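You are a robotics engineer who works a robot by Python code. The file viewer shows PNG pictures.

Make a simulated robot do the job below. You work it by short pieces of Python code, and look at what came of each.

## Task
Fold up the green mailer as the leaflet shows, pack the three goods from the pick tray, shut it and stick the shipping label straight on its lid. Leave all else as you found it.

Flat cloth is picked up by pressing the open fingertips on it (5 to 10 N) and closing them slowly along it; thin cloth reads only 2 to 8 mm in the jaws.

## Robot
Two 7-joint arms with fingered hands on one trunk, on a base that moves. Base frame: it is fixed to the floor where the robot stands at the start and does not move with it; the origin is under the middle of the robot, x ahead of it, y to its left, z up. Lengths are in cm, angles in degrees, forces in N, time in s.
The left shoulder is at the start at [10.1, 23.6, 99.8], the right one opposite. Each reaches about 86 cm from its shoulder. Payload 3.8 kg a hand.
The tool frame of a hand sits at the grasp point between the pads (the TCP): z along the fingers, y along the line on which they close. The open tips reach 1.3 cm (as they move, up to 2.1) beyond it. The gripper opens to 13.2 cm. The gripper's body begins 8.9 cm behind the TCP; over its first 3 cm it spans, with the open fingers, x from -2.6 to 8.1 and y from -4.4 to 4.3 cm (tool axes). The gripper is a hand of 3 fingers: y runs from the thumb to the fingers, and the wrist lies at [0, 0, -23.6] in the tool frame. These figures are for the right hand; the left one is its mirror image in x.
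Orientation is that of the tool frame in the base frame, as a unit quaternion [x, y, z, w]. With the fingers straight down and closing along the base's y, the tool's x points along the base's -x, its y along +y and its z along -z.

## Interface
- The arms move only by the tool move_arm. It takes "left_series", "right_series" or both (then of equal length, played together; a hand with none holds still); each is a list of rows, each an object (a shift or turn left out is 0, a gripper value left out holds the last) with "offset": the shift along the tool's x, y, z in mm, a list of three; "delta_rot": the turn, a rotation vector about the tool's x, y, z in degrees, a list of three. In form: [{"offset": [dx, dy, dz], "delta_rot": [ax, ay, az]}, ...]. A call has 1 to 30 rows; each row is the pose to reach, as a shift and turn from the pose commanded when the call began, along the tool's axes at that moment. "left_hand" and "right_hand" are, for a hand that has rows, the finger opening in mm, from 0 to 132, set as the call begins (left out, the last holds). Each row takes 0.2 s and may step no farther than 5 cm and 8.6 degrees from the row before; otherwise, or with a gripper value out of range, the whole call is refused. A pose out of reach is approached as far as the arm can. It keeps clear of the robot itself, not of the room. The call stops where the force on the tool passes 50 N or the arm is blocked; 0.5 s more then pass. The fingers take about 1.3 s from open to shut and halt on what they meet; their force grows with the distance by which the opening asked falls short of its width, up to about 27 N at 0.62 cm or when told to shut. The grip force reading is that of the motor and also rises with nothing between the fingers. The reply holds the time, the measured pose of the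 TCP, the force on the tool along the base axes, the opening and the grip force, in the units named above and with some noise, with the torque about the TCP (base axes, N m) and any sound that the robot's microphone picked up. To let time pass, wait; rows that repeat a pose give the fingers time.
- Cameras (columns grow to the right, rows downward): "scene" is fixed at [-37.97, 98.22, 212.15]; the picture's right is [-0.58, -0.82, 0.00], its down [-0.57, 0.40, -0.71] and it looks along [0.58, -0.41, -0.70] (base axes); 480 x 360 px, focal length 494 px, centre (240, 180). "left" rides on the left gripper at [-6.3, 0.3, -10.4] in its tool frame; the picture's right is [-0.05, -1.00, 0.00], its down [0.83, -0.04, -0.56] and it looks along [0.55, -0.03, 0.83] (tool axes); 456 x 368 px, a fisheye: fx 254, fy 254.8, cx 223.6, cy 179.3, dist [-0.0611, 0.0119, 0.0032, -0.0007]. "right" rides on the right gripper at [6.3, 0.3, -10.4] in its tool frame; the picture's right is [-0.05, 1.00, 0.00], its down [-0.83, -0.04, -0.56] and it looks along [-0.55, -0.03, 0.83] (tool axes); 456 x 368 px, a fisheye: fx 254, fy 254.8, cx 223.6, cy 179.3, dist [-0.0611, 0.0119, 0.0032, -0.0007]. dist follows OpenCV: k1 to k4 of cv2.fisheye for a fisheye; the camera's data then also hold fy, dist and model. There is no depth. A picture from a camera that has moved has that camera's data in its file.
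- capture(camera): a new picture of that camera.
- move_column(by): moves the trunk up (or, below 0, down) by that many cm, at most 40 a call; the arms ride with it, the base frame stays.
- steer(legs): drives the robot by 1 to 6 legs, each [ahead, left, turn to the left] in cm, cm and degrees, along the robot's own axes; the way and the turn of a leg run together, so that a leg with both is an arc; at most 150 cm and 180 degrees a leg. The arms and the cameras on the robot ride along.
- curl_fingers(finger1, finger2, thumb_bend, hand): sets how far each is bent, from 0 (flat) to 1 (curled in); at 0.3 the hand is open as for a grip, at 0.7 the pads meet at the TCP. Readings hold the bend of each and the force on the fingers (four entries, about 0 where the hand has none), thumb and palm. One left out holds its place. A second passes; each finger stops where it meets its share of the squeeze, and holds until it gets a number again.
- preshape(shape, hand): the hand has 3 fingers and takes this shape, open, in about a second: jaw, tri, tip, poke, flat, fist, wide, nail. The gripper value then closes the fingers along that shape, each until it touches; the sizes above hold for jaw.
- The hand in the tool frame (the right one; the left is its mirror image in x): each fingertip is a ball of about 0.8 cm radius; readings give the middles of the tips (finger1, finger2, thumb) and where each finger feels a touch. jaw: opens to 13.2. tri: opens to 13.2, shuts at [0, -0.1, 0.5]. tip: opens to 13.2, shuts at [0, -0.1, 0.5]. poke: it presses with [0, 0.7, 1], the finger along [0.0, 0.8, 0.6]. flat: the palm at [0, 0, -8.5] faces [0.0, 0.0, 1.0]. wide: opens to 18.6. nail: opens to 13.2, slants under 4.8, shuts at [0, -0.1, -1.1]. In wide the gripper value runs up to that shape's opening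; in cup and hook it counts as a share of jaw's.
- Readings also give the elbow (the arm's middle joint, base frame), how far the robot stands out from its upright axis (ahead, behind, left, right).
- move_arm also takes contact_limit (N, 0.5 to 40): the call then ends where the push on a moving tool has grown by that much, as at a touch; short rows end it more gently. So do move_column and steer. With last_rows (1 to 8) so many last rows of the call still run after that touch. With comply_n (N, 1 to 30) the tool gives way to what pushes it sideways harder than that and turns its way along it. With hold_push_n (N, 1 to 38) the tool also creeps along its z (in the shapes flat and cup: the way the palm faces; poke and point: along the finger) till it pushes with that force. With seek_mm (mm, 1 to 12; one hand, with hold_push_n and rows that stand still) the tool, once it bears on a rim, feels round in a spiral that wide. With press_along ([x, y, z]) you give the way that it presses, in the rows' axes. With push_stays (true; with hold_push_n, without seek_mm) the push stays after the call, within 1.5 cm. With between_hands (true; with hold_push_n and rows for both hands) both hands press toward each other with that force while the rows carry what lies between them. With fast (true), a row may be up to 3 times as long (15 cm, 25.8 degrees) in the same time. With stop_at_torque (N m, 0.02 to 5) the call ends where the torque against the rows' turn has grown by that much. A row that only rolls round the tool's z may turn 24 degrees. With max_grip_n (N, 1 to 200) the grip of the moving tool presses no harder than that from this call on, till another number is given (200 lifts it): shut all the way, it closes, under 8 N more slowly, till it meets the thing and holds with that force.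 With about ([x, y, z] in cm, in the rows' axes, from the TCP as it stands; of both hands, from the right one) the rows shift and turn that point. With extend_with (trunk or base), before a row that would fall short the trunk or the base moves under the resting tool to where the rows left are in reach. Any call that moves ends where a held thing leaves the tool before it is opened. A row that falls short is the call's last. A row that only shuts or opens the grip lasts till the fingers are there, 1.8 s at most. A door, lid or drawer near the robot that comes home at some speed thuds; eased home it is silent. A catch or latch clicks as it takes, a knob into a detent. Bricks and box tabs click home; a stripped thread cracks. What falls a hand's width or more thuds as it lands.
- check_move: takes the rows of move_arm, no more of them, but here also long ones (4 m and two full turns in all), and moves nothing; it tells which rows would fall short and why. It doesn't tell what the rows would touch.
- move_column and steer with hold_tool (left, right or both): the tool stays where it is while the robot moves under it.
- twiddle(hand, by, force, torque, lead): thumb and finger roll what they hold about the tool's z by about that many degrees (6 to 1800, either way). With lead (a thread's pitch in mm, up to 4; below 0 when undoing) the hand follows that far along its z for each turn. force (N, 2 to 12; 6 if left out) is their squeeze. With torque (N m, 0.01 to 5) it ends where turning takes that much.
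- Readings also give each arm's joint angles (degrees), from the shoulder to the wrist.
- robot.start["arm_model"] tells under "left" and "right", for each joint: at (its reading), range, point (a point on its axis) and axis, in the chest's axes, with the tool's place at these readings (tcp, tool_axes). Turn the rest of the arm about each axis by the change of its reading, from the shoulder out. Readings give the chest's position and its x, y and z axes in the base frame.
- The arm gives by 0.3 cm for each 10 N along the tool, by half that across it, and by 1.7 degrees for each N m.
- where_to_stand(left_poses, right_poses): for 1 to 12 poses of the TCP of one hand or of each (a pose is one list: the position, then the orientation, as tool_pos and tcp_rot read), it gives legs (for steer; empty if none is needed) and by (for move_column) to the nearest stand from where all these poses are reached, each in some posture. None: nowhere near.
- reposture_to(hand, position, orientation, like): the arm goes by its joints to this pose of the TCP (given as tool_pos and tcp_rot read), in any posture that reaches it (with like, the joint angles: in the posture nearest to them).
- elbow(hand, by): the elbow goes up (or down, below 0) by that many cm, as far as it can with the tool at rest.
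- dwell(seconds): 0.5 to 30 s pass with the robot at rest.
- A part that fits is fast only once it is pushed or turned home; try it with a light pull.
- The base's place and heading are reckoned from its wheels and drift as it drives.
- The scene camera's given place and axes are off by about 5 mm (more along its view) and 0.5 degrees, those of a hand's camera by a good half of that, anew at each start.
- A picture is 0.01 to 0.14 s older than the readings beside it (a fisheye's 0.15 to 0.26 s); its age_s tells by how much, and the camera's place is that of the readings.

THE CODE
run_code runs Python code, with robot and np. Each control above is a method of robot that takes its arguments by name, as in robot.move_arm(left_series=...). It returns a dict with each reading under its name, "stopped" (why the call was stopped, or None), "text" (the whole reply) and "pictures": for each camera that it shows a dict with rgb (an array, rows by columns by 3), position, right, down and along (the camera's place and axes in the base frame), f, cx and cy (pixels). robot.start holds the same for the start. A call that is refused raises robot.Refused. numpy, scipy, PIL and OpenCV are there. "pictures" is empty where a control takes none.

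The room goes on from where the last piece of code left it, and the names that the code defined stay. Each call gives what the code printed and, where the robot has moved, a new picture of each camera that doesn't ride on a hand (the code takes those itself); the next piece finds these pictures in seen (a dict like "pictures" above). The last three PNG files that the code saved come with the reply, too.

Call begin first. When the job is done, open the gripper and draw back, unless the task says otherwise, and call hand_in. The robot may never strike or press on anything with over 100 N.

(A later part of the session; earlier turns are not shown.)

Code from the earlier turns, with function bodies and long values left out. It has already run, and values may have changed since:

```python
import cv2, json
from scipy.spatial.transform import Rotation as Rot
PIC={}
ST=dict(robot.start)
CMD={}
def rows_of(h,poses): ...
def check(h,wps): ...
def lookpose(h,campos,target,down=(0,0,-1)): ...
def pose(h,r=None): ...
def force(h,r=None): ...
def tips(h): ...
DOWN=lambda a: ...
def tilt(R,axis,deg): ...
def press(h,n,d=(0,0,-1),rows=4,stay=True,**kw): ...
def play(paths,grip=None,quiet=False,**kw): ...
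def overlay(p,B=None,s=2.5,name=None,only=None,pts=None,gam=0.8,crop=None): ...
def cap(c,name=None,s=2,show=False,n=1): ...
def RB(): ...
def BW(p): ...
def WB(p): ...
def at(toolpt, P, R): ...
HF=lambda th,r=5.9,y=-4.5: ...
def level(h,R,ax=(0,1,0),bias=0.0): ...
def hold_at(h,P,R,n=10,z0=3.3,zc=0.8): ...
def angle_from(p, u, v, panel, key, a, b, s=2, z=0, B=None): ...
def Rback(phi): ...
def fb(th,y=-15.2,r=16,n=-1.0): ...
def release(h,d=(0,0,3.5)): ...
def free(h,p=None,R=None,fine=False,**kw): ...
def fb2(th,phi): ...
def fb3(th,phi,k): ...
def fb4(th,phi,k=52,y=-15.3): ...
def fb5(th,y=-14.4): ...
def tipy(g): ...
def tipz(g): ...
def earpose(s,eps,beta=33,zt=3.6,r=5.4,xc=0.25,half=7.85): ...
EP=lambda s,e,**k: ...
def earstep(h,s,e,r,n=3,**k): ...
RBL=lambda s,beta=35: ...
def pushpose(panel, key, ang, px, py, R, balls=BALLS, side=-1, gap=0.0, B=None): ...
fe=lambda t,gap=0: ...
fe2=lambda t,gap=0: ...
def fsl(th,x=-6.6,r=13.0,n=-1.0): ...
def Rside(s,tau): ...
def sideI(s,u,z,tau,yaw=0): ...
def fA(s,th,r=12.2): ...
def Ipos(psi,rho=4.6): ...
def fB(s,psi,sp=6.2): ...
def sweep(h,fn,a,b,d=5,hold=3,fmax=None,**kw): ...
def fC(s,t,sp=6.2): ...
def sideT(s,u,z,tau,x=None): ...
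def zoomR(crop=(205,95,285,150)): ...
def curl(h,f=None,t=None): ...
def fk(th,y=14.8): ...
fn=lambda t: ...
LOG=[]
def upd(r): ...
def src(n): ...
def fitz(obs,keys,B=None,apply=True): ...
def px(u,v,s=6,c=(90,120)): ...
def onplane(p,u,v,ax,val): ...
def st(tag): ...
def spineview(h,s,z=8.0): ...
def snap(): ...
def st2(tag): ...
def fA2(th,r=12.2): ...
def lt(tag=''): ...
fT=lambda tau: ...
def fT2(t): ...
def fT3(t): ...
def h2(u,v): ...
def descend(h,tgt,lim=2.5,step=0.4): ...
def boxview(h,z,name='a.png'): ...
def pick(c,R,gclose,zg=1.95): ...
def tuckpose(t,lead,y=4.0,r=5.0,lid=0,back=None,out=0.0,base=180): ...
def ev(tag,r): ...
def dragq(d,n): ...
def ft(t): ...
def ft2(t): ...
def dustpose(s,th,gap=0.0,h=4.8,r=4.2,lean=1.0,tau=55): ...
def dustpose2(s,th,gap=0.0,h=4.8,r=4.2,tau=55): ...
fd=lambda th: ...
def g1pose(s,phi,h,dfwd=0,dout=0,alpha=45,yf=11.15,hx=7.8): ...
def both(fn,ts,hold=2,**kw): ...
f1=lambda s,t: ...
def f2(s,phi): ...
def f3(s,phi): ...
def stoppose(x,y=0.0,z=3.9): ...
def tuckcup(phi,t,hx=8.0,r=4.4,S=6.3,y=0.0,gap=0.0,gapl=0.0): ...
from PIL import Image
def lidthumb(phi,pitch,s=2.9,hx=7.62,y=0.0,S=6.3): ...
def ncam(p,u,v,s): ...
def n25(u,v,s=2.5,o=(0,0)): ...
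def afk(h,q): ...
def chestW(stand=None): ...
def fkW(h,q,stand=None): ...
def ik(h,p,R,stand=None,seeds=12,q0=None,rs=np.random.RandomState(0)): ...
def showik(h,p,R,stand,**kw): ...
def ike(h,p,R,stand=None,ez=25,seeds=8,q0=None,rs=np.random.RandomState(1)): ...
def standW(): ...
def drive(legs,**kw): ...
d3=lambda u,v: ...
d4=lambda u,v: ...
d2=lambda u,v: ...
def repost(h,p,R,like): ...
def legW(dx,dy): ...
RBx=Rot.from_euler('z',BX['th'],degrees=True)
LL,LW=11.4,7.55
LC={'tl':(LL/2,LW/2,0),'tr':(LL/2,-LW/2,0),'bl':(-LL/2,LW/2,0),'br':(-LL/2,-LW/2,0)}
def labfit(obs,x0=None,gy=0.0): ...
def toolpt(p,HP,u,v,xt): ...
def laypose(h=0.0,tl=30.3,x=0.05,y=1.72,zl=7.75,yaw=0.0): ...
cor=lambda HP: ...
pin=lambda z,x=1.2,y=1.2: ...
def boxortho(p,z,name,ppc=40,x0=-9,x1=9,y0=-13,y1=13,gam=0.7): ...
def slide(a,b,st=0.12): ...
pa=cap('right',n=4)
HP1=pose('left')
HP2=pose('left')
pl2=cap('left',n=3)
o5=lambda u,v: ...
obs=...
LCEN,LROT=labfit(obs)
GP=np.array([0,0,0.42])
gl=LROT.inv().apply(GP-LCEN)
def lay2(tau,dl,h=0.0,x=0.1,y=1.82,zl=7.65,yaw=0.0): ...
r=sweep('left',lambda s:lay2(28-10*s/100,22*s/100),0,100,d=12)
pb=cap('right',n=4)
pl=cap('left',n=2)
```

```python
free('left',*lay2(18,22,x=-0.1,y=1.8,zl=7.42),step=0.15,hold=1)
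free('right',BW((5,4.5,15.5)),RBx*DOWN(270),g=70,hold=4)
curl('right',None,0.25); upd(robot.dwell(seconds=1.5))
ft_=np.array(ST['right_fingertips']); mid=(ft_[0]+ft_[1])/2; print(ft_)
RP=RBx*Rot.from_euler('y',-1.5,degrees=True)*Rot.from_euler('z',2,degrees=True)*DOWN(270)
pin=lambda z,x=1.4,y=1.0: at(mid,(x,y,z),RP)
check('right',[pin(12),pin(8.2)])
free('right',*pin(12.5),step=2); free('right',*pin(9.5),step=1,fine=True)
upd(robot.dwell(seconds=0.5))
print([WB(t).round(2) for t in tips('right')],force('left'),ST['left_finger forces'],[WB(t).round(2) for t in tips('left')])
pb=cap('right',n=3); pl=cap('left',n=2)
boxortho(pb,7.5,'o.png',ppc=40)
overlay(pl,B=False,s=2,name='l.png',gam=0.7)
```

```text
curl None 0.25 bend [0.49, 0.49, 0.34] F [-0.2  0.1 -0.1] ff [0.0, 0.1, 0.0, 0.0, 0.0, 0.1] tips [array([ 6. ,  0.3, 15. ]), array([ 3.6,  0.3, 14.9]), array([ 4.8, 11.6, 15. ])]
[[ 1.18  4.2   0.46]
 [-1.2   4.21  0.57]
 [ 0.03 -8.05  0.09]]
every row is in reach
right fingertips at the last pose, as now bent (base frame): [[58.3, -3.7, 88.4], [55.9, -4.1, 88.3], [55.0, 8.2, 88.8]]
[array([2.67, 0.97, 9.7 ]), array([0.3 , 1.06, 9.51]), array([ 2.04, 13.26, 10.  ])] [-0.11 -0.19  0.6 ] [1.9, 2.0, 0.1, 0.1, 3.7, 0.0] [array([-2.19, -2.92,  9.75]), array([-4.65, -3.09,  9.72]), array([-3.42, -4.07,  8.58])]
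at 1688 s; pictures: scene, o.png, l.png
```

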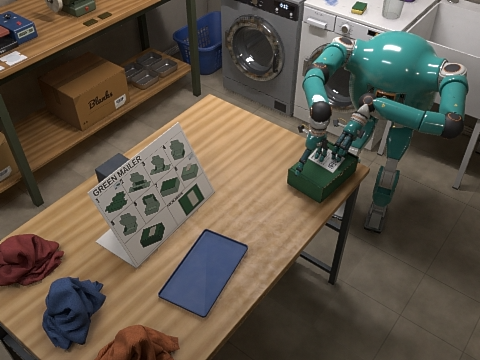

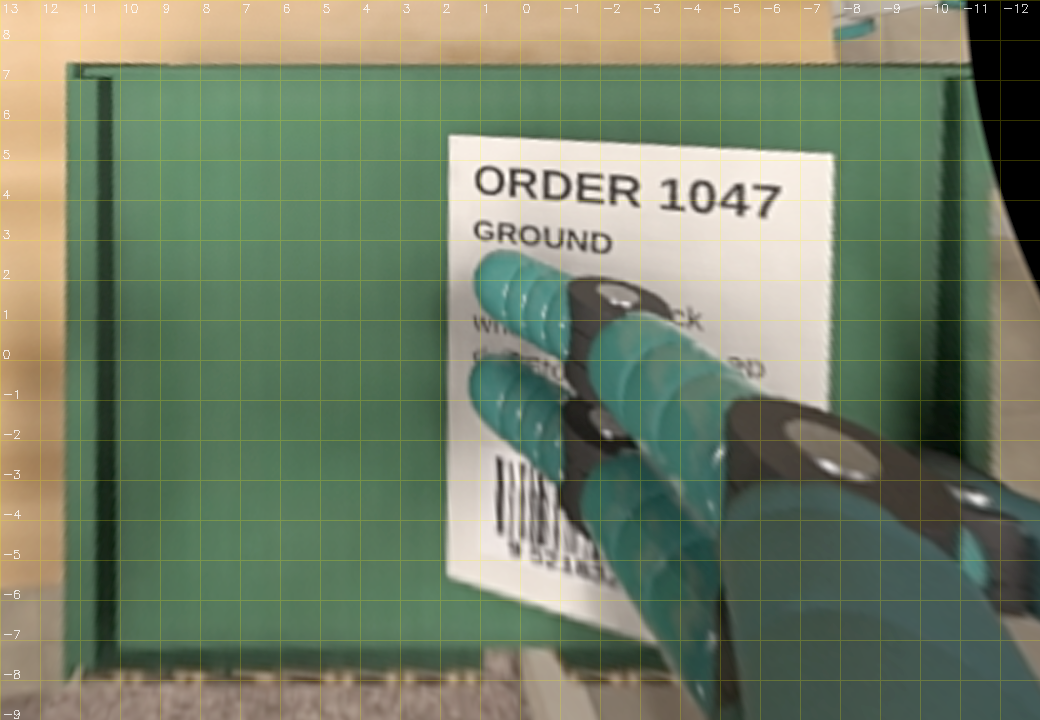

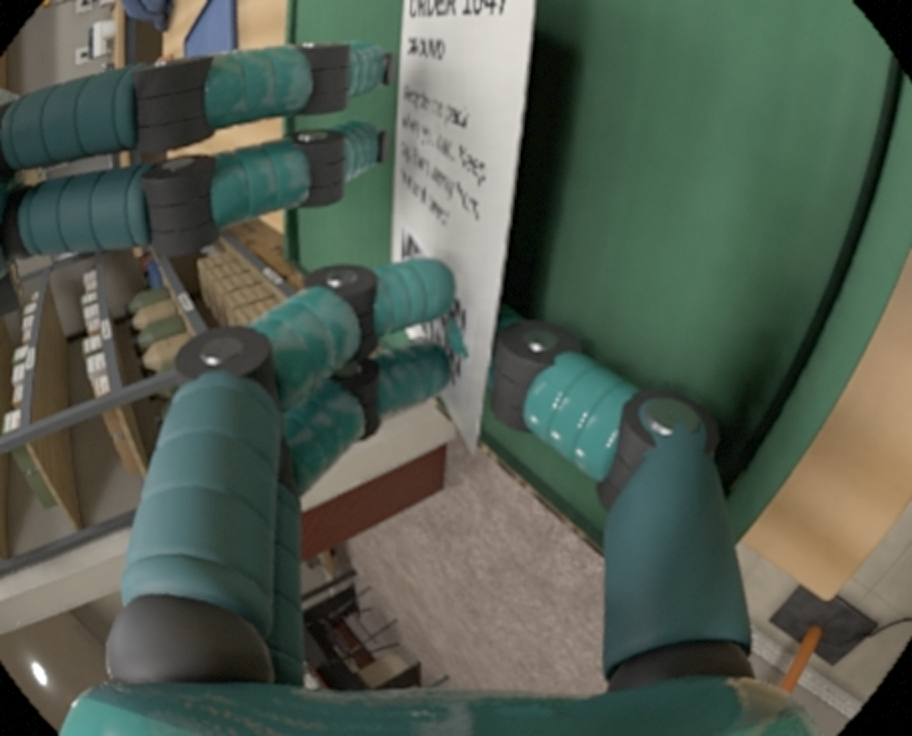

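```python
r=descend('right',pin(8.2),lim=0.9,step=0.1); print(r['stopped'],[WB(t).round(2) for t in tips('right')][:2],force('right'),ST['right_finger forces'])
r=press('right',1.8,rows=3)
curl('left',0.6,None)
print('R',ST['right_finger forces'])
d=RBx.apply([0,-np.cos(np.radians(16)),np.sin(np.radians(16))]); p0,R0=CMD['left']
slide(0,1.2,st=0.3)
pb=cap('right',n=1); pl=cap('left',n=1)
boxortho(pb,7.5,'o.png',ppc=40)
overlay(pl,B=False,s=2,name='l.png',gam=0.7)
```

```text
stopped in row 8 (right hand): the force on the tool changed by as much as was asked; the commanded pose now lies on the row's line, as far along as the tool got [array([2.72, 1.05, 9.13]), array([0.35, 1.14, 8.94])] [0.79 0.18 0.5 ] [0.4, 0.0, 0.1, 0.0, 0.1, 0.1]
R p [-4.14 -6.69  9.46] z [ 0.03 -0.01 -1.  ] y [-0.12 -0.99  0.  ] F [-0.2  0.3  1.4] w 10.86 ff [2.3, 0.1, 0.1, 0.0] T [array([ -3.11, -11.17,   8.12]), None, None]
curl 0.6 None bend [0.68, 0.68, 0.7] F [ 0.1 -0.2 -0.2] ff [0.0, 0.0, 0.0, 0.0, 0.2, 0.0] tips [array([-2.3, -2.6, 10.2]), array([-4.7, -2.7, 10.1]), array([-3.4, -4. ,  8.6])]
R [1.1, 0.0, 0.0, 0.0, 0.1, 0.1]
1.2 None L [0.0, 0.0, 0.0, 0.0, 0.5, 0.1] R [2.4, 0.0, 0.0, 0.1, 0.0, 0.0] [array([2.56, 0.89, 9.13]), array([0.18, 0.98, 8.94])] [-3.46 -5.07  9.01]
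at 1694 s; pictures: scene, o.png, l.png
```

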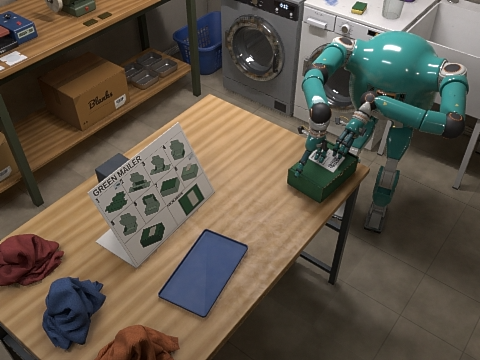

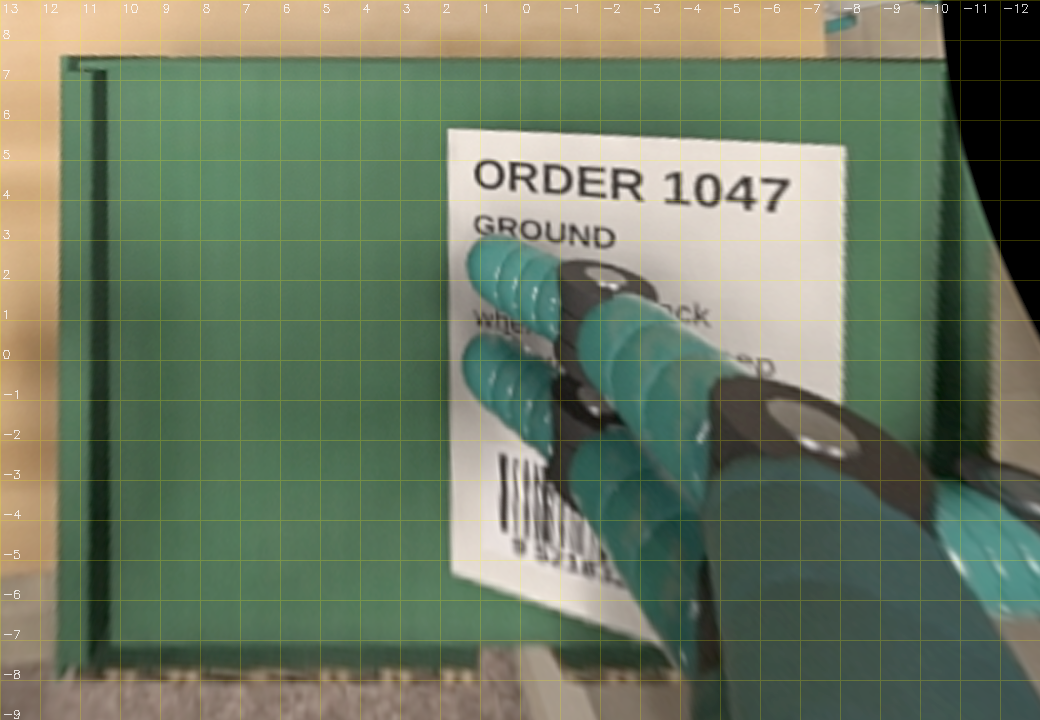

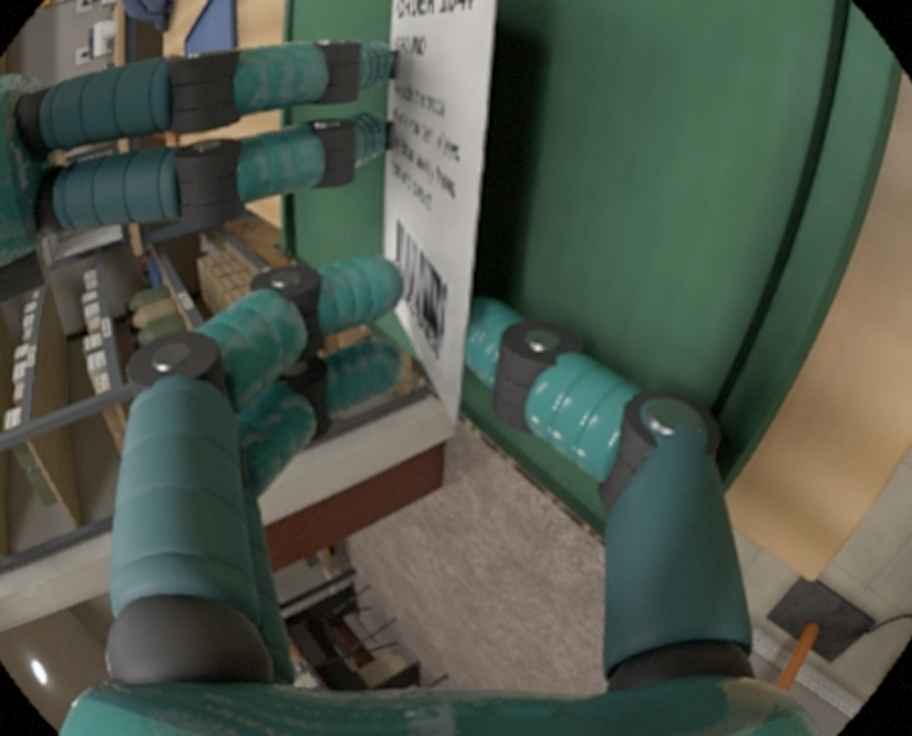

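```python
slide(1.2,3.6,st=0.3)
pb=cap('right',n=2); pl=cap('left',n=2)
boxortho(pb,7.5,'o.png',ppc=40)
overlay(pl,B=False,s=2,name='l.png',gam=0.7)
```

```text
3.6 None L [0.1, 0.1, 0.0, 0.1, 0.0, 0.0] R [0.0, 0.0, 0.0, 0.0, 0.1, 0.1] [array([2.69, 0.95, 8.78]), array([0.34, 1.07, 8.67])] [-3.36 -7.46  9.64]
at 1696 s; pictures: scene, o.png, l.png
```

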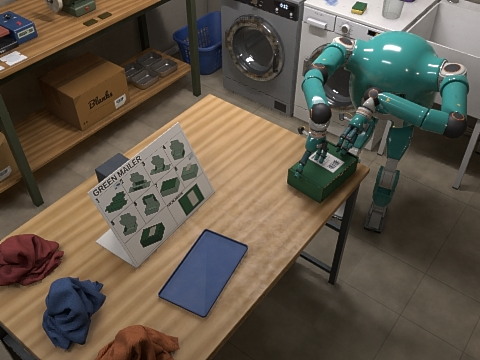

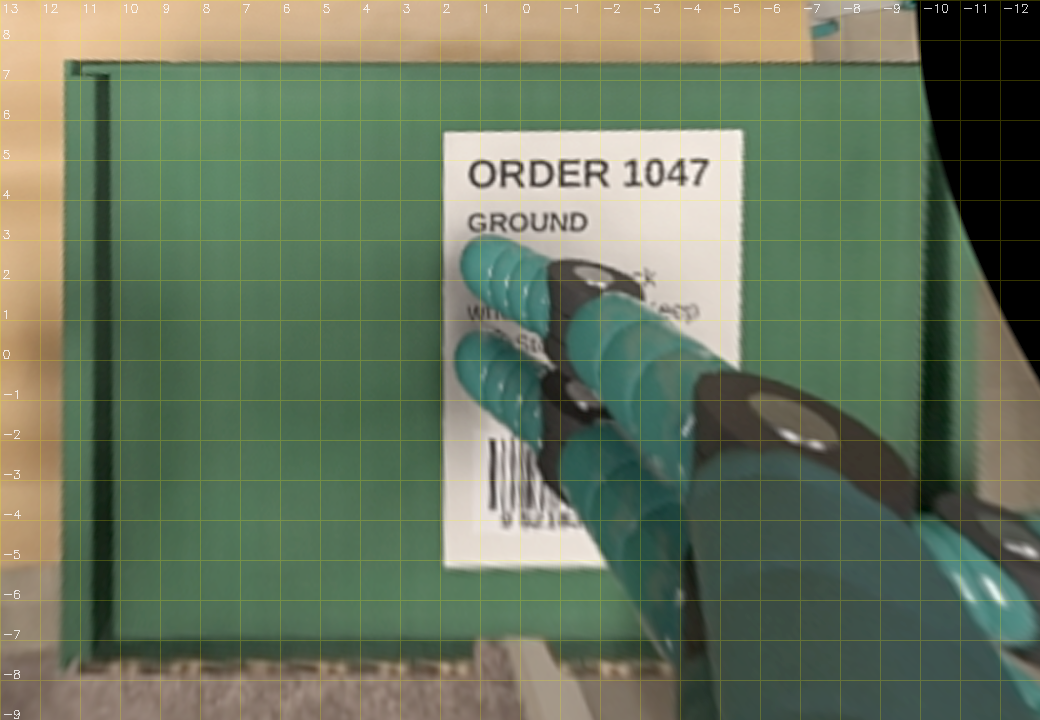

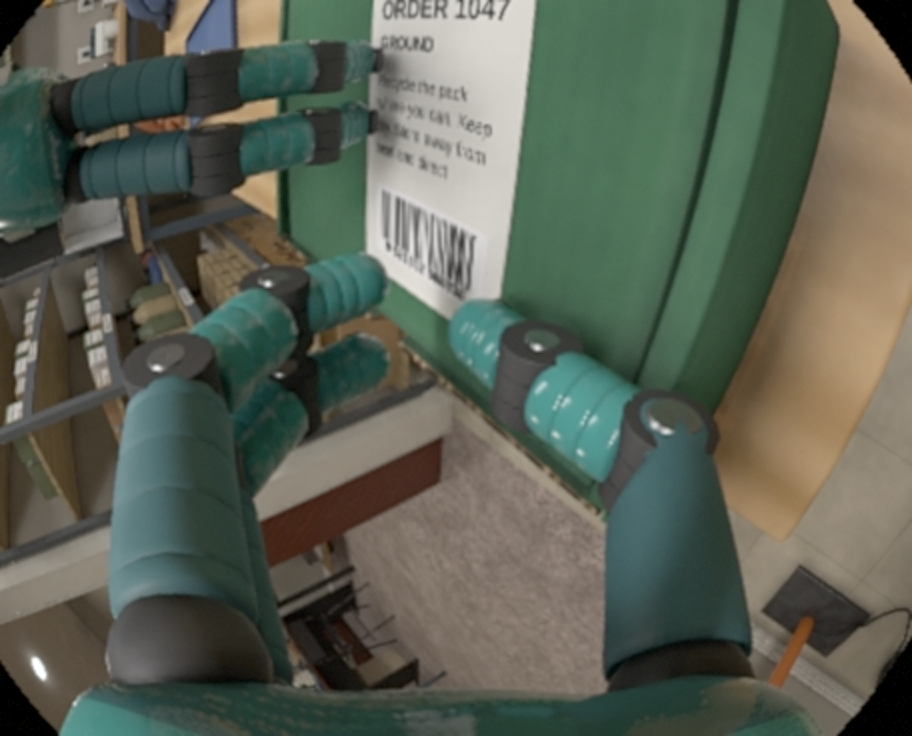

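```python
release('right',(0,0,4))
free('left',CMD['left'][0]+RBx.apply([-5,-5,6]),step=2)
RP=RBx*DOWN(270)
free('right',BW((1,-1,14)),RP,g=0,hold=2,max_grip_n=200)
upd(robot.dwell(seconds=2.0)); print(ST['right_fingertips'])
ft_=np.array(ST['right_fingertips']); mid=(ft_[0]+ft_[1])/2
dab=lambda x,y,z: at(mid,(x,y,z),RP)
def dabit(x,y,n=8,t=1.0):
    free('right',*dab(x,y,10.2),step=2); free('right',*dab(x,y,9.1),step=1)
    r=descend('right',dab(x,y,7.7),lim=1.5,step=0.15)
    z0=WB(tips('right')[0])[2]
    r=press('right',n,rows=6)
    upd(robot.dwell(seconds=t))
    print((x,y),'touch z',z0.round(2),'F',force('right').round(1),ST['right_finger forces'],[WB(t_).round(2) for t_ in tips('right')][:2])
    release('right',(0,0,2))
dabit(0.1,-1.85,8,1.5)
pb=cap('right',n=2); boxortho(pb,7.45,'o.png',ppc=40)
```

```text
[[1.2, 0.44, 0.59], [-1.16, 0.34, 0.58], [0.01, -1.08, 0.47]]
R p [ -6.08 -13.31   8.82] z [-0. -0. -1.] y [-0.16 -0.99  0.  ] F [ 0.1 -1.1  6.8] w 0.01 ff [0.0, 0.0, 0.0, 0.1] T None
(0.1, -1.85) touch z 8.52 F [-0.7 -1.2  7.3] [0.1, 0.1, 0.1, 0.0, 0.1, 0.0] [array([ 1.42, -1.55,  8.51]), array([-1.07, -1.4 ,  8.51])]
at 1709 s; pictures: scene, o.png
```

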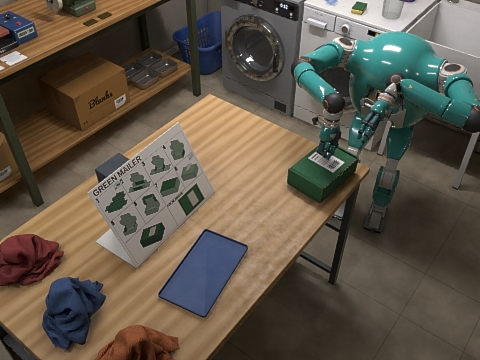

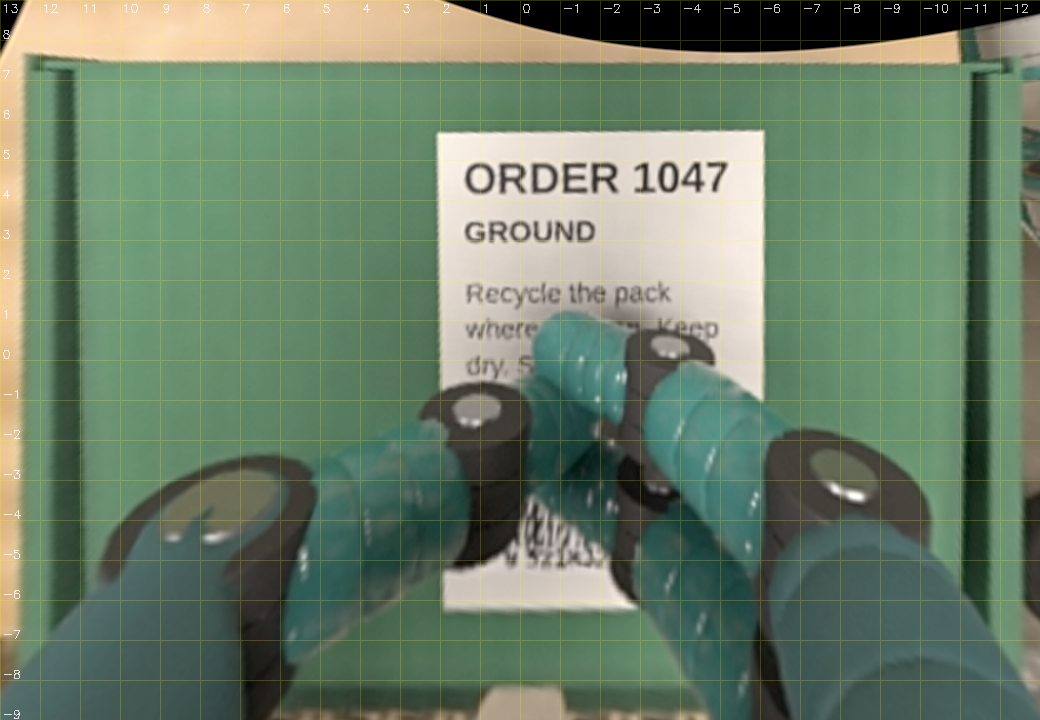

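```python
free('right',BW((0.1,-1.85,12)),RP,g=42,hold=5)
upd(robot.dwell(seconds=0.5)); print(ST['right_fingertips'])
def pat(x,y=-1.85,n=10,t=1.0):
    free('right',BW((x,y,11.2)),RP,step=2); free('right',BW((x,y,9.7)),RP,step=1)
    r=descend('right',(BW((x,y,8.3)),RP),lim=1.5,step=0.15)
    r=press('right',n,rows=7)
    upd(robot.dwell(seconds=t))
    print((x,y),'F',force('right').round(1),ST['right_finger forces'],[WB(t_).round(2) for t_ in tips('right')])
    release('right',(0,0,2.5))
for x in (3.9,0.1,-3.6): pat(x)
free('right',BW((10,-1,18)),RP,g=130,hold=4)
upd(robot.dwell(seconds=1.0))
pb=cap('right',n=5); boxortho(pb,7.55,'o.png',ppc=40)
pl=cap('left',n=3); overlay(pl,B=False,s=2,name='l.png',gam=0.7)
```

```text
[[1.21, 2.85, 0.58], [-1.22, 2.92, 0.5], [0.04, -2.99, 0.45]]
R p [ -2.59 -13.87   9.18] z [ 0.  0. -1.] y [-0.08 -1.   -0.  ] F [ 0.8 -1.2  8.4] w 4.24 ff [7.3, 1.0, 1.1, 0.0] T [array([ -1.23, -16.87,   7.76]), array([ -3.52, -16.7 ,   7.78]), array([ -1.88, -10.61,   7.85])]
(3.9, -1.85) F [ 1.6 -1.3 10. ] [10.6, 0.0, 0.0, 0.0, 0.0, 0.0] [array([ 4.89, -4.67,  8.64]), array([ 2.46, -4.74,  8.72]), array([3.7 , 1.17, 8.77])]
R p [ -6.32 -13.69   9.1 ] z [ 0.01 -0.   -1.  ] y [-0.08 -1.    0.  ] F [0.5 0.1 8.9] w 4.09 ff [8.9, 0.0, 0.9, 0.0] T [array([ -4.84, -16.64,   7.66]), None, array([ -5.53, -10.52,   7.74])]
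(0.1, -1.85) F [0.6 0.1 9.9] [6.8, 0.0, 0.0, 0.0, 2.8, 0.0] [array([ 1.18, -4.73,  8.67]), array([-1.28, -4.82,  8.62]), array([-0.1 ,  0.95,  8.64])]
R p [ -9.88 -13.41   8.91] z [-0. -0. -1.] y [-0.08 -1.    0.  ] F [ 0.5 -0.8  8.7] w 4.13 ff [9.7, 0.1, 1.2, 0.0] T [array([ -8.45, -16.37,   7.56]), None, array([ -9.16, -10.06,   7.45])]
(-3.6, -1.85) F [ 0.4 -1.3 10.9] [10.2, 0.0, 0.0, 0.0, 0.1, 0.1] [array([-2.43, -4.72,  8.44]), array([-4.85, -4.79,  8.41]), array([-3.66,  1.15,  8.45])]
at 1734 s; pictures: scene, o.png, l.png
```

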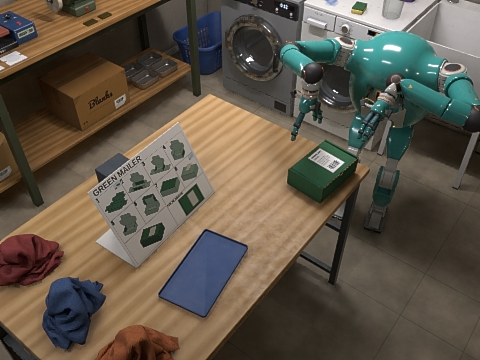

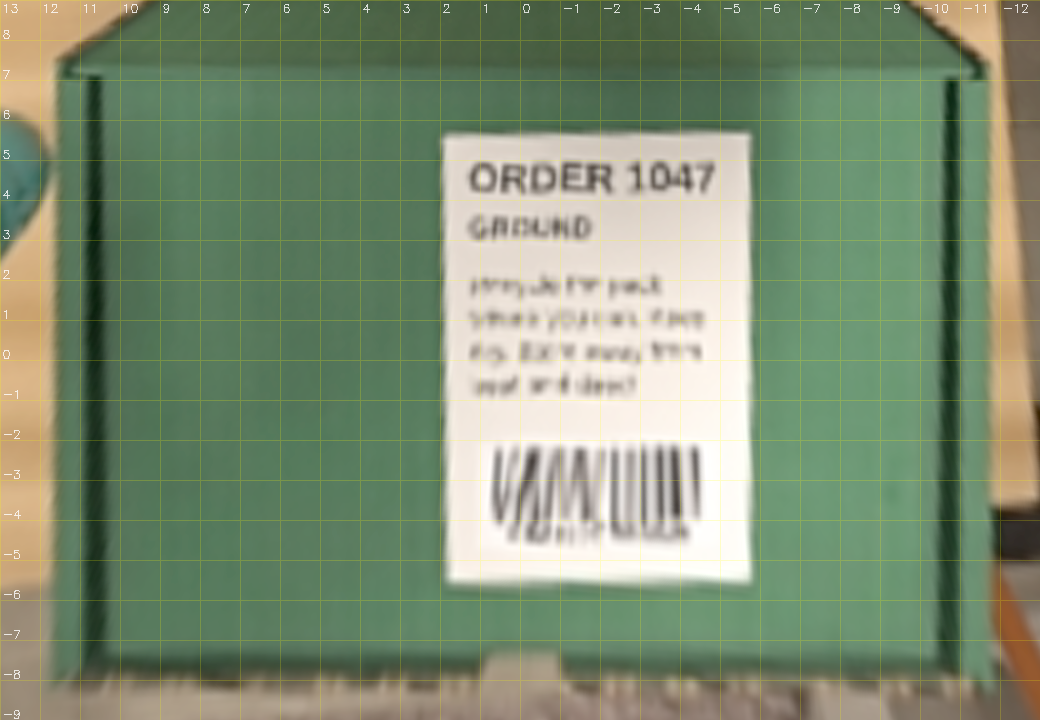

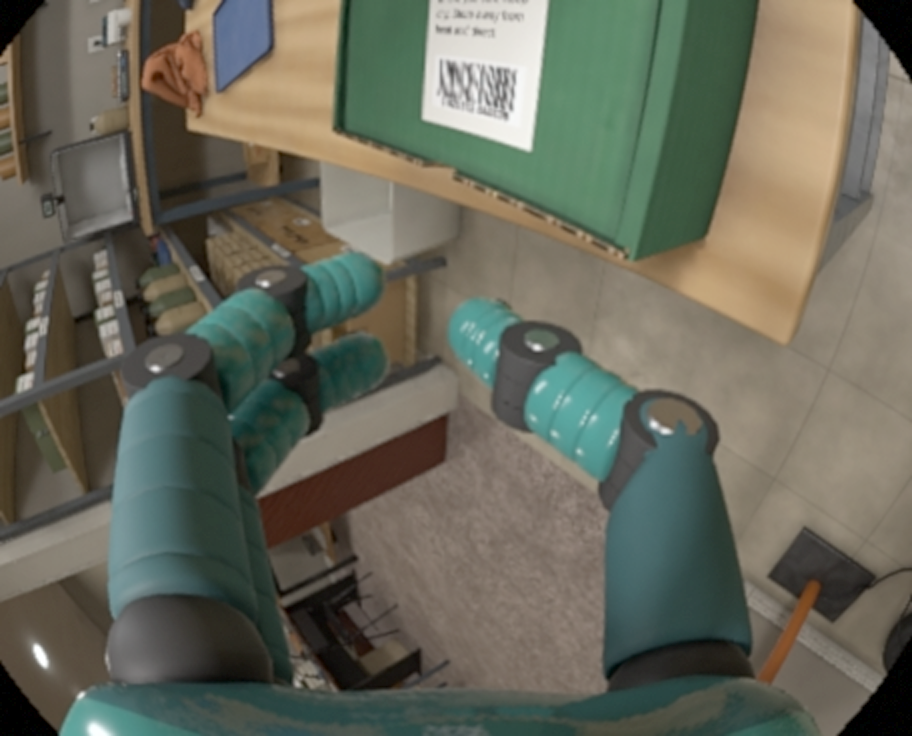

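```python
PIC['fin1']=pb
free('right',BW((0.1,-1.85,12.5)),RP,g=42,hold=4)
free('right',BW((0.1,-1.85,9.7)),RP,step=1)
r=descend('right',(BW((0.1,-1.85,8.3)),RP),lim=1.5,step=0.15)
r=press('right',4,rows=5,stay=False)
p0,R0=CMD['right']; dv=RBx.apply([0,-1,0])
r=play({'right':[(p0+dv*s,R0) for s in (0.15,0.3,0.45,0.6,0.75,0.75)]},hold_push_n=4,press_along=[0,0,1])
print(force('right'),ST['right_finger forces'],WB(pose('right')[0]))
release('right',(0,0,3))
free('right',BW((10,-1,18)),RP,g=130,hold=4)
upd(robot.dwell(seconds=1.0))
pb=cap('right',n=5); boxortho(pb,7.55,'o.png',ppc=40)
```

```text
R p [ -6.03 -13.58   9.1 ] z [ 0. -0. -1.] y [-0.08 -1.    0.  ] F [0.5 0.4 3.2] w 4.21 ff [3.0, 0.0, 1.0, 0.1] T [array([ -4.71, -16.49,   7.69]), None, array([ -5.25, -10.2 ,   7.67])]
R p [ -6.11 -14.31   9.07] z [ 0. -0. -1.] y [-0.07 -1.    0.  ] F [-0.3  2.2  3.8] w 4.21 ff [3.4, 0.0, 0.2, 0.1] T [array([ -4.7 , -17.36,   7.7 ]), None, array([ -5.39, -10.98,   7.72])]
[-0.29  2.17  3.8 ] [3.4, 0.0, 0.1, 0.0, 0.2, 0.1] [ 0.19 -2.51  9.07]
at 1745 s; pictures: scene, o.png
```

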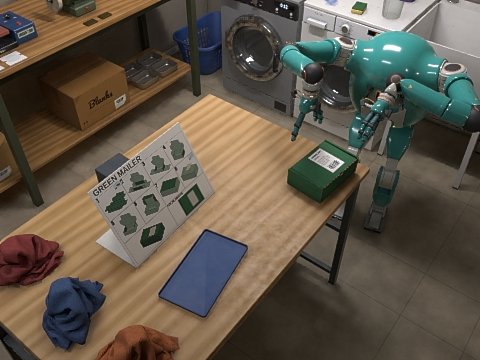

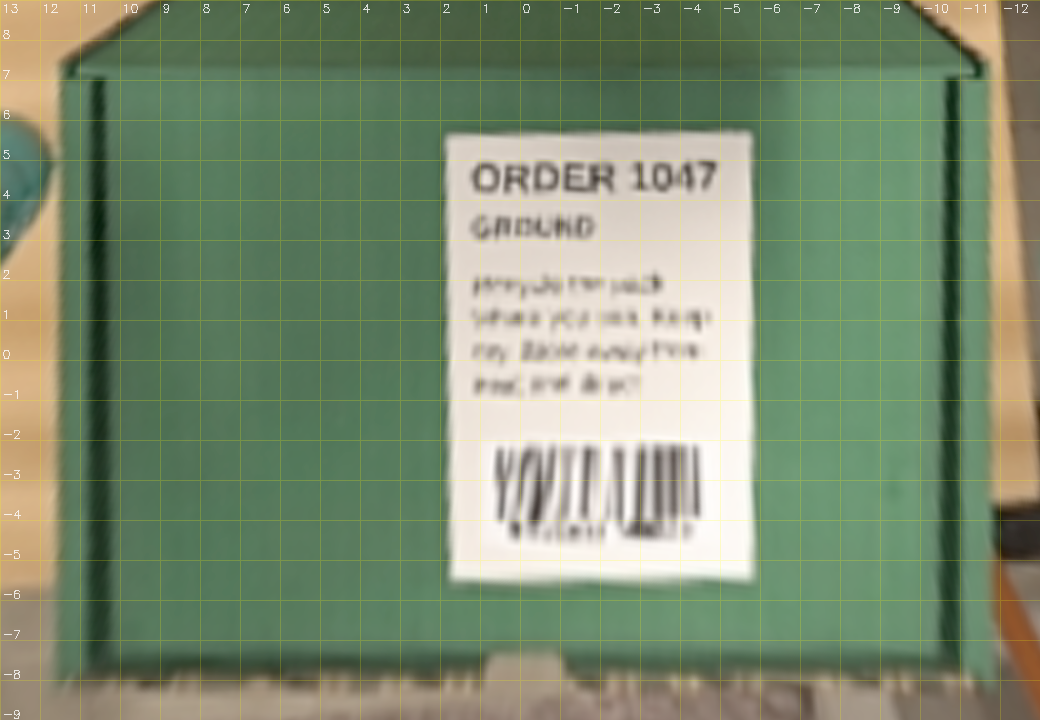

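```python
print(ST['left_joint angles'],WB(pose('left')[0]))
for cp in [(-24,-8,11),(-22,-14,11)]:
  for dn in [(0,0,-1),(0,1,0),(0,-1,0),(0,1,-1),(0,-1,-1),(0,0,1)]:
    tg=lookpose('left',BW(cp),BW((-5,-2,6)),dn)
    print(cp,dn,WB(tg[0]).round(1),tg[1].apply([0,0,1]).round(2),np.degrees((CMD['left'][1].inv()*tg[1]).magnitude()).round()); r=robot.check_move(left_series=rows_of('left',[tg])); print('    ',r['text'][:110].replace('\n',' '))
```

```text
[119.7, 51.6, -61.9, 124.3, 52.3, -93.8, 82.2] [ -8.36 -12.18  16.53]
(-24, -8, 11) (0, 0, -1) [-12.6  -4.4   8.6] [0.92 0.21 0.34] 110.0
     every row is in reach left fingertips at the last pose, as now bent (base frame): [[43.6, -10.0, 90.0], [44.3,
(-24, -8, 11) (0, 1, 0) [-12.6  -5.    8. ] [ 0.9  -0.36 -0.23] 112.0
     left hand would fall short: row 1 (row 1: the arm is stretched; short by 1.2 cm and 11.0 degrees; the last pos
(-24, -8, 11) (0, -1, 0) [-12.9  -3.9   8.1] [ 0.67  0.72 -0.17] 150.0
     every row is in reach left fingertips at the last pose, as now bent (base frame): [[42.9, -10.9, 85.9], [45.0,
(-24, -8, 11) (0, 1, -1) [-12.6  -4.8   8.4] [ 0.97 -0.19  0.16] 104.0
     left hand would fall short: row 1 (row 1: the arm is stretched; short by 0.8 cm and 7.0 degrees; the last pose
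(-24, -8, 11) (0, -1, -1) [-12.8  -4.1   8.4] [0.8  0.58 0.19] 127.0
     every row is in reach left fingertips at the last pose, as now bent (base frame): [[42.8, -9.7, 87.9], [44.3, 
(-24, -8, 11) (0, 0, 1) [-12.9  -4.5   7.5] [ 0.65  0.15 -0.74] 153.0
     every row is in reach left fingertips at the last pose, as now bent (base frame): [[45.2, -14.7, 86.3], [46.8,
(-22, -14, 11) (0, 0, -1) [-12.2  -7.1   8.7] [0.81 0.48 0.35] 105.0
     every row is in reach left fingertips at the last pose, as now bent (base frame): [[43.9, -13.1, 90.2], [44.5,
(-22, -14, 11) (0, 1, 0) [-12.1  -7.6   8.1] [ 0.96 -0.07 -0.27] 96.0
     every row is in reach left fingertips at the last pose, as now bent (base frame): [[47.4, -16.2, 90.4], [47.0,
(-22, -14, 11) (0, -1, 0) [-12.6  -6.7   8.2] [ 0.43  0.9  -0.12] 154.0
     every row is in reach left fingertips at the last pose, as now bent (base frame): [[43.4, -13.9, 86.2], [45.7,
(-22, -14, 11) (0, 1, -1) [-12.1  -7.4   8.5] [0.98 0.12 0.18] 92.0
     every row is in reach left fingertips at the last pose, as now bent (base frame): [[45.6, -14.3, 91.3], [45.3,
(-22, -14, 11) (0, -1, -1) [-12.5  -6.9   8.6] [0.61 0.76 0.23] 126.0
     every row is in reach left fingertips at the last pose, as now bent (base frame): [[43.1, -12.9, 88.3], [44.7,
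(-22, -14, 11) (0, 0, 1) [-12.4  -7.3   7.6] [ 0.58  0.35 -0.73] 138.0
     every row is in reach left fingertips at the last pose, as now bent (base frame): [[46.9, -17.0, 86.4], [48.2,
at 1745 s; pictures: scene
```

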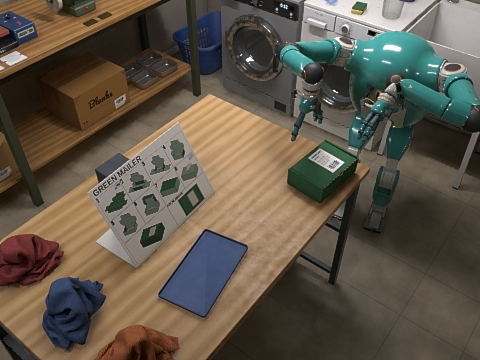

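```python
tg=lookpose('left',BW((-26,-10,11.5)),BW((-5,-1,5.5)),(0,0,-1))
print(WB(tg[0]))
w=[(BW((-18,-10,19)),CMD['left'][1]),(BW((-18,-7,18)),tg[1]),tg]
check('left',w)
free('left',*w[0],g=100,max_grip_n=200); free('left',*w[1]); free('left',*w[2],step=2)
upd(robot.dwell(seconds=0.8))
pl=cap('left',n=6); PIC['fin2']=pl
overlay(pl,B=False,s=2.5,name='l.png',gam=0.7)
overlay(pl,B=False,s=6,name='c.png',gam=0.65,crop=(130,100,330,200))
```

```text
[-15.07  -5.32   8.92]
every row is in reach
left fingertips at the last pose, as now bent (base frame): [[41.2, -11.6, 90.4], [41.9, -11.0, 88.2], [43.3, -14.0, 89.1]]
at 1752 s; pictures: scene, l.png, c.png
```

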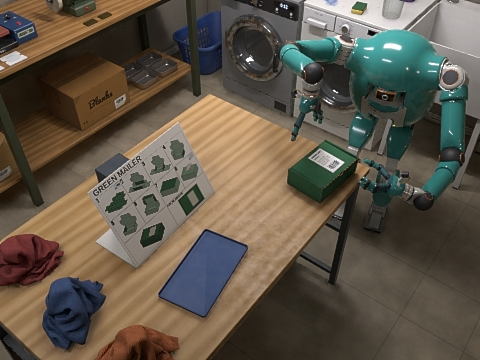

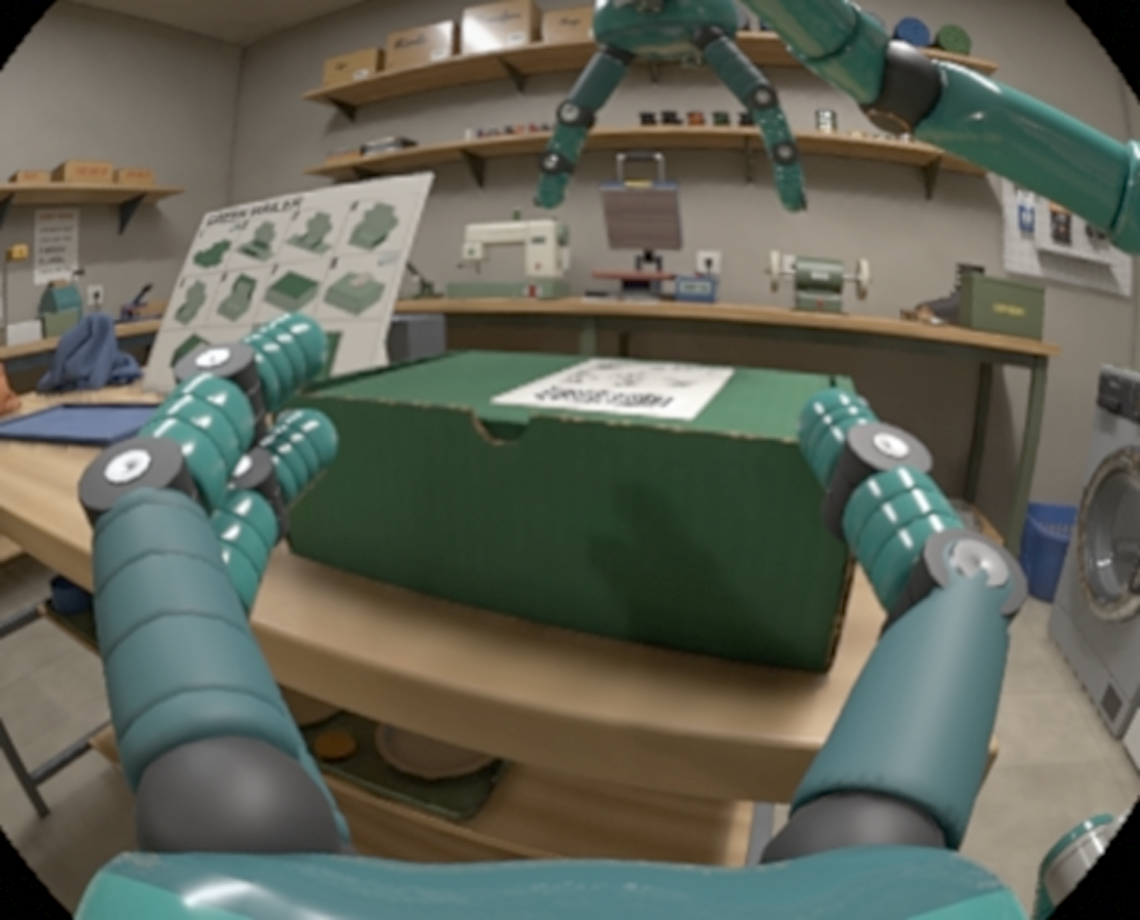

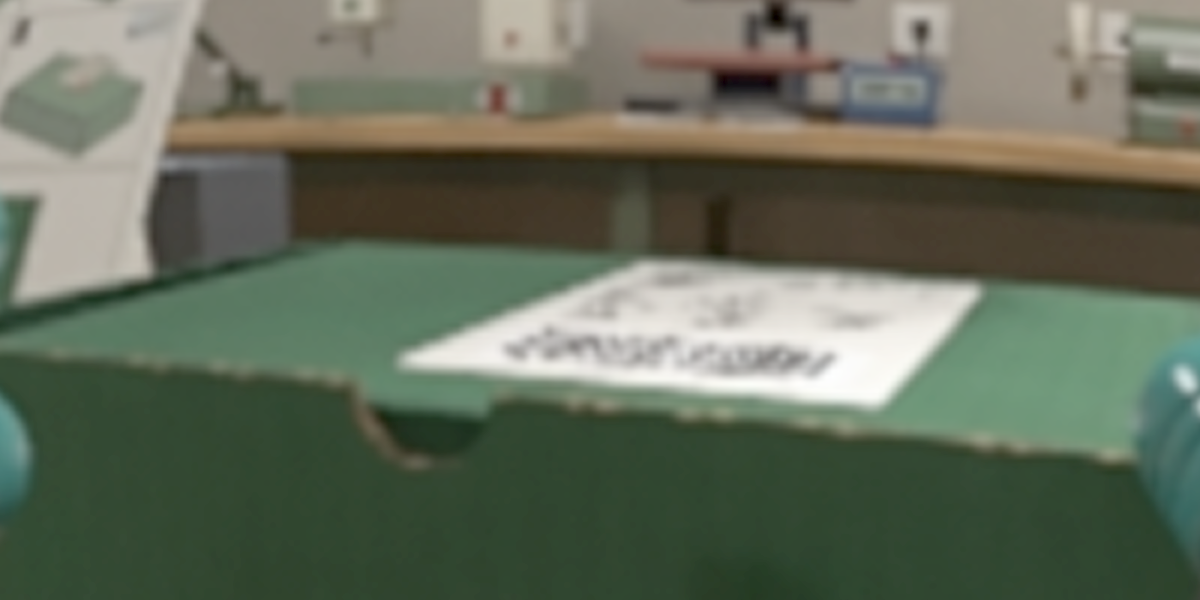

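```python
free('left',BW((-21,-8,17)),step=2.5)
RT=RBx*Rot.from_euler('x',-10,degrees=True)*DOWN(270)
free('right',BW((4.6,-2,13)),RT,g=42,hold=4); upd(robot.dwell(seconds=0.5))
th_=np.array(ST['right_fingertips'][2]); print([WB(t).round(1) for t in tips('right')])
tp=lambda x,y,z: at(th_,(x,y,z),RT)
for x,y in [(4.6,0.7),(2.4,-1.9),(0,0.7),(-2.3,-1.9),(-4.4,0.7),(-4.4,-4.6)]:
    free('right',*tp(x,y,10.6),step=2); free('right',*tp(x,y,9.2),step=1)
    r=descend('right',tp(x,y,7.8),lim=1.5,step=0.15)
    r=play({'right':[CMD['right']]*8},hold_push_n=7,press_along=RT.inv().apply([0,0,-1.]).tolist(),quiet=True)
    print((x,y),force('right').round(1),ST['right_finger forces'],WB(tips('right')[2]).round(2))
    release('right',(0,0,2.2))
free('right',BW((10,-1,18)),RP,g=130,hold=4)
upd(robot.dwell(seconds=1.0))
pb=cap('right',n=5); boxortho(pb,7.55,'o.png',ppc=40)
```

```text
[array([ 5.7, -4.3, 12.9]), array([ 3.3, -4.2, 12.8]), array([ 4.6,  0.2, 12.3])]
(4.6, 0.7) [0.6 0.1 6. ] [0.0, 0.0, 0.0, 0.1, 7.7, 0.0] [4.55 1.28 8.78]
(2.4, -1.9) [0.6 0.5 6.3] [0.0, 0.0, 0.1, 0.0, 9.0, 0.0] [ 2.38 -1.31  8.73]
(0, 0.7) [0.7 0.6 6. ] [0.0, 0.0, 0.0, 0.1, 7.1, 0.0] [-0.3   1.37  8.66]
(-2.3, -1.9) [0.5 0.7 6.4] [0.1, 0.0, 0.0, 0.0, 7.4, 0.0] [-2.3  -1.42  8.53]
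(-4.4, 0.7) [0.3 0.4 6.2] [0.0, 0.0, 0.0, 0.0, 7.3, 0.0] [-4.44  1.4   8.6 ]
(-4.4, -4.6) [1.1 0.2 6.4] [0.0, 0.1, 0.0, 0.0, 9.0, 0.1] [-4.51 -4.06  8.51]
at 1792 s; pictures: scene, o.png
```

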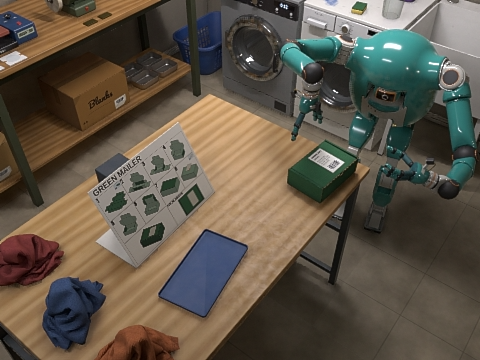

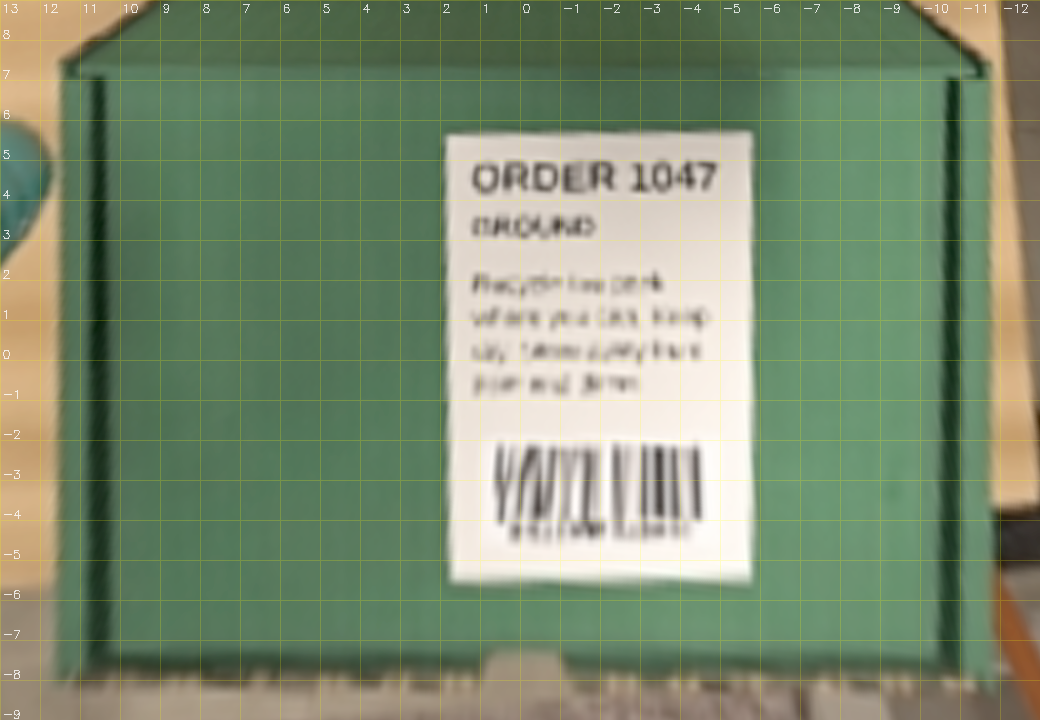

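```python
free('right',BW((20,-8,24)),RBx*tilt(DOWN(270),(1,0,0),25),g=130)
free('left',BW((-28,-12,24)),g=130)
upd(robot.dwell(seconds=12))
ps=cap('scene',n=3)
s0=robot.start['pictures']['scene']['rgb']
Image.fromarray(np.vstack([cv2.resize(s0,None,fx=2,fy=2,interpolation=cv2.INTER_CUBIC),cv2.resize(ps['rgb'],None,fx=2,fy=2,interpolation=cv2.INTER_CUBIC)])).save('s.png')
pr=cap('right',n=3); overlay(pr,B=False,s=2,name='r.png',gam=0.7)
print(force('left'),force('right'),ST['left_width'],ST['right_width'])
print([l for l in LOG if any(w in str(l) for w in ('thud','crack','bump'))])
```

```text
[0.04 0.01 0.06] [ 0.06 -0.01 -0.03] 13.2 12.97
[]
at 1806 s; pictures: scene, s.png, r.png
```

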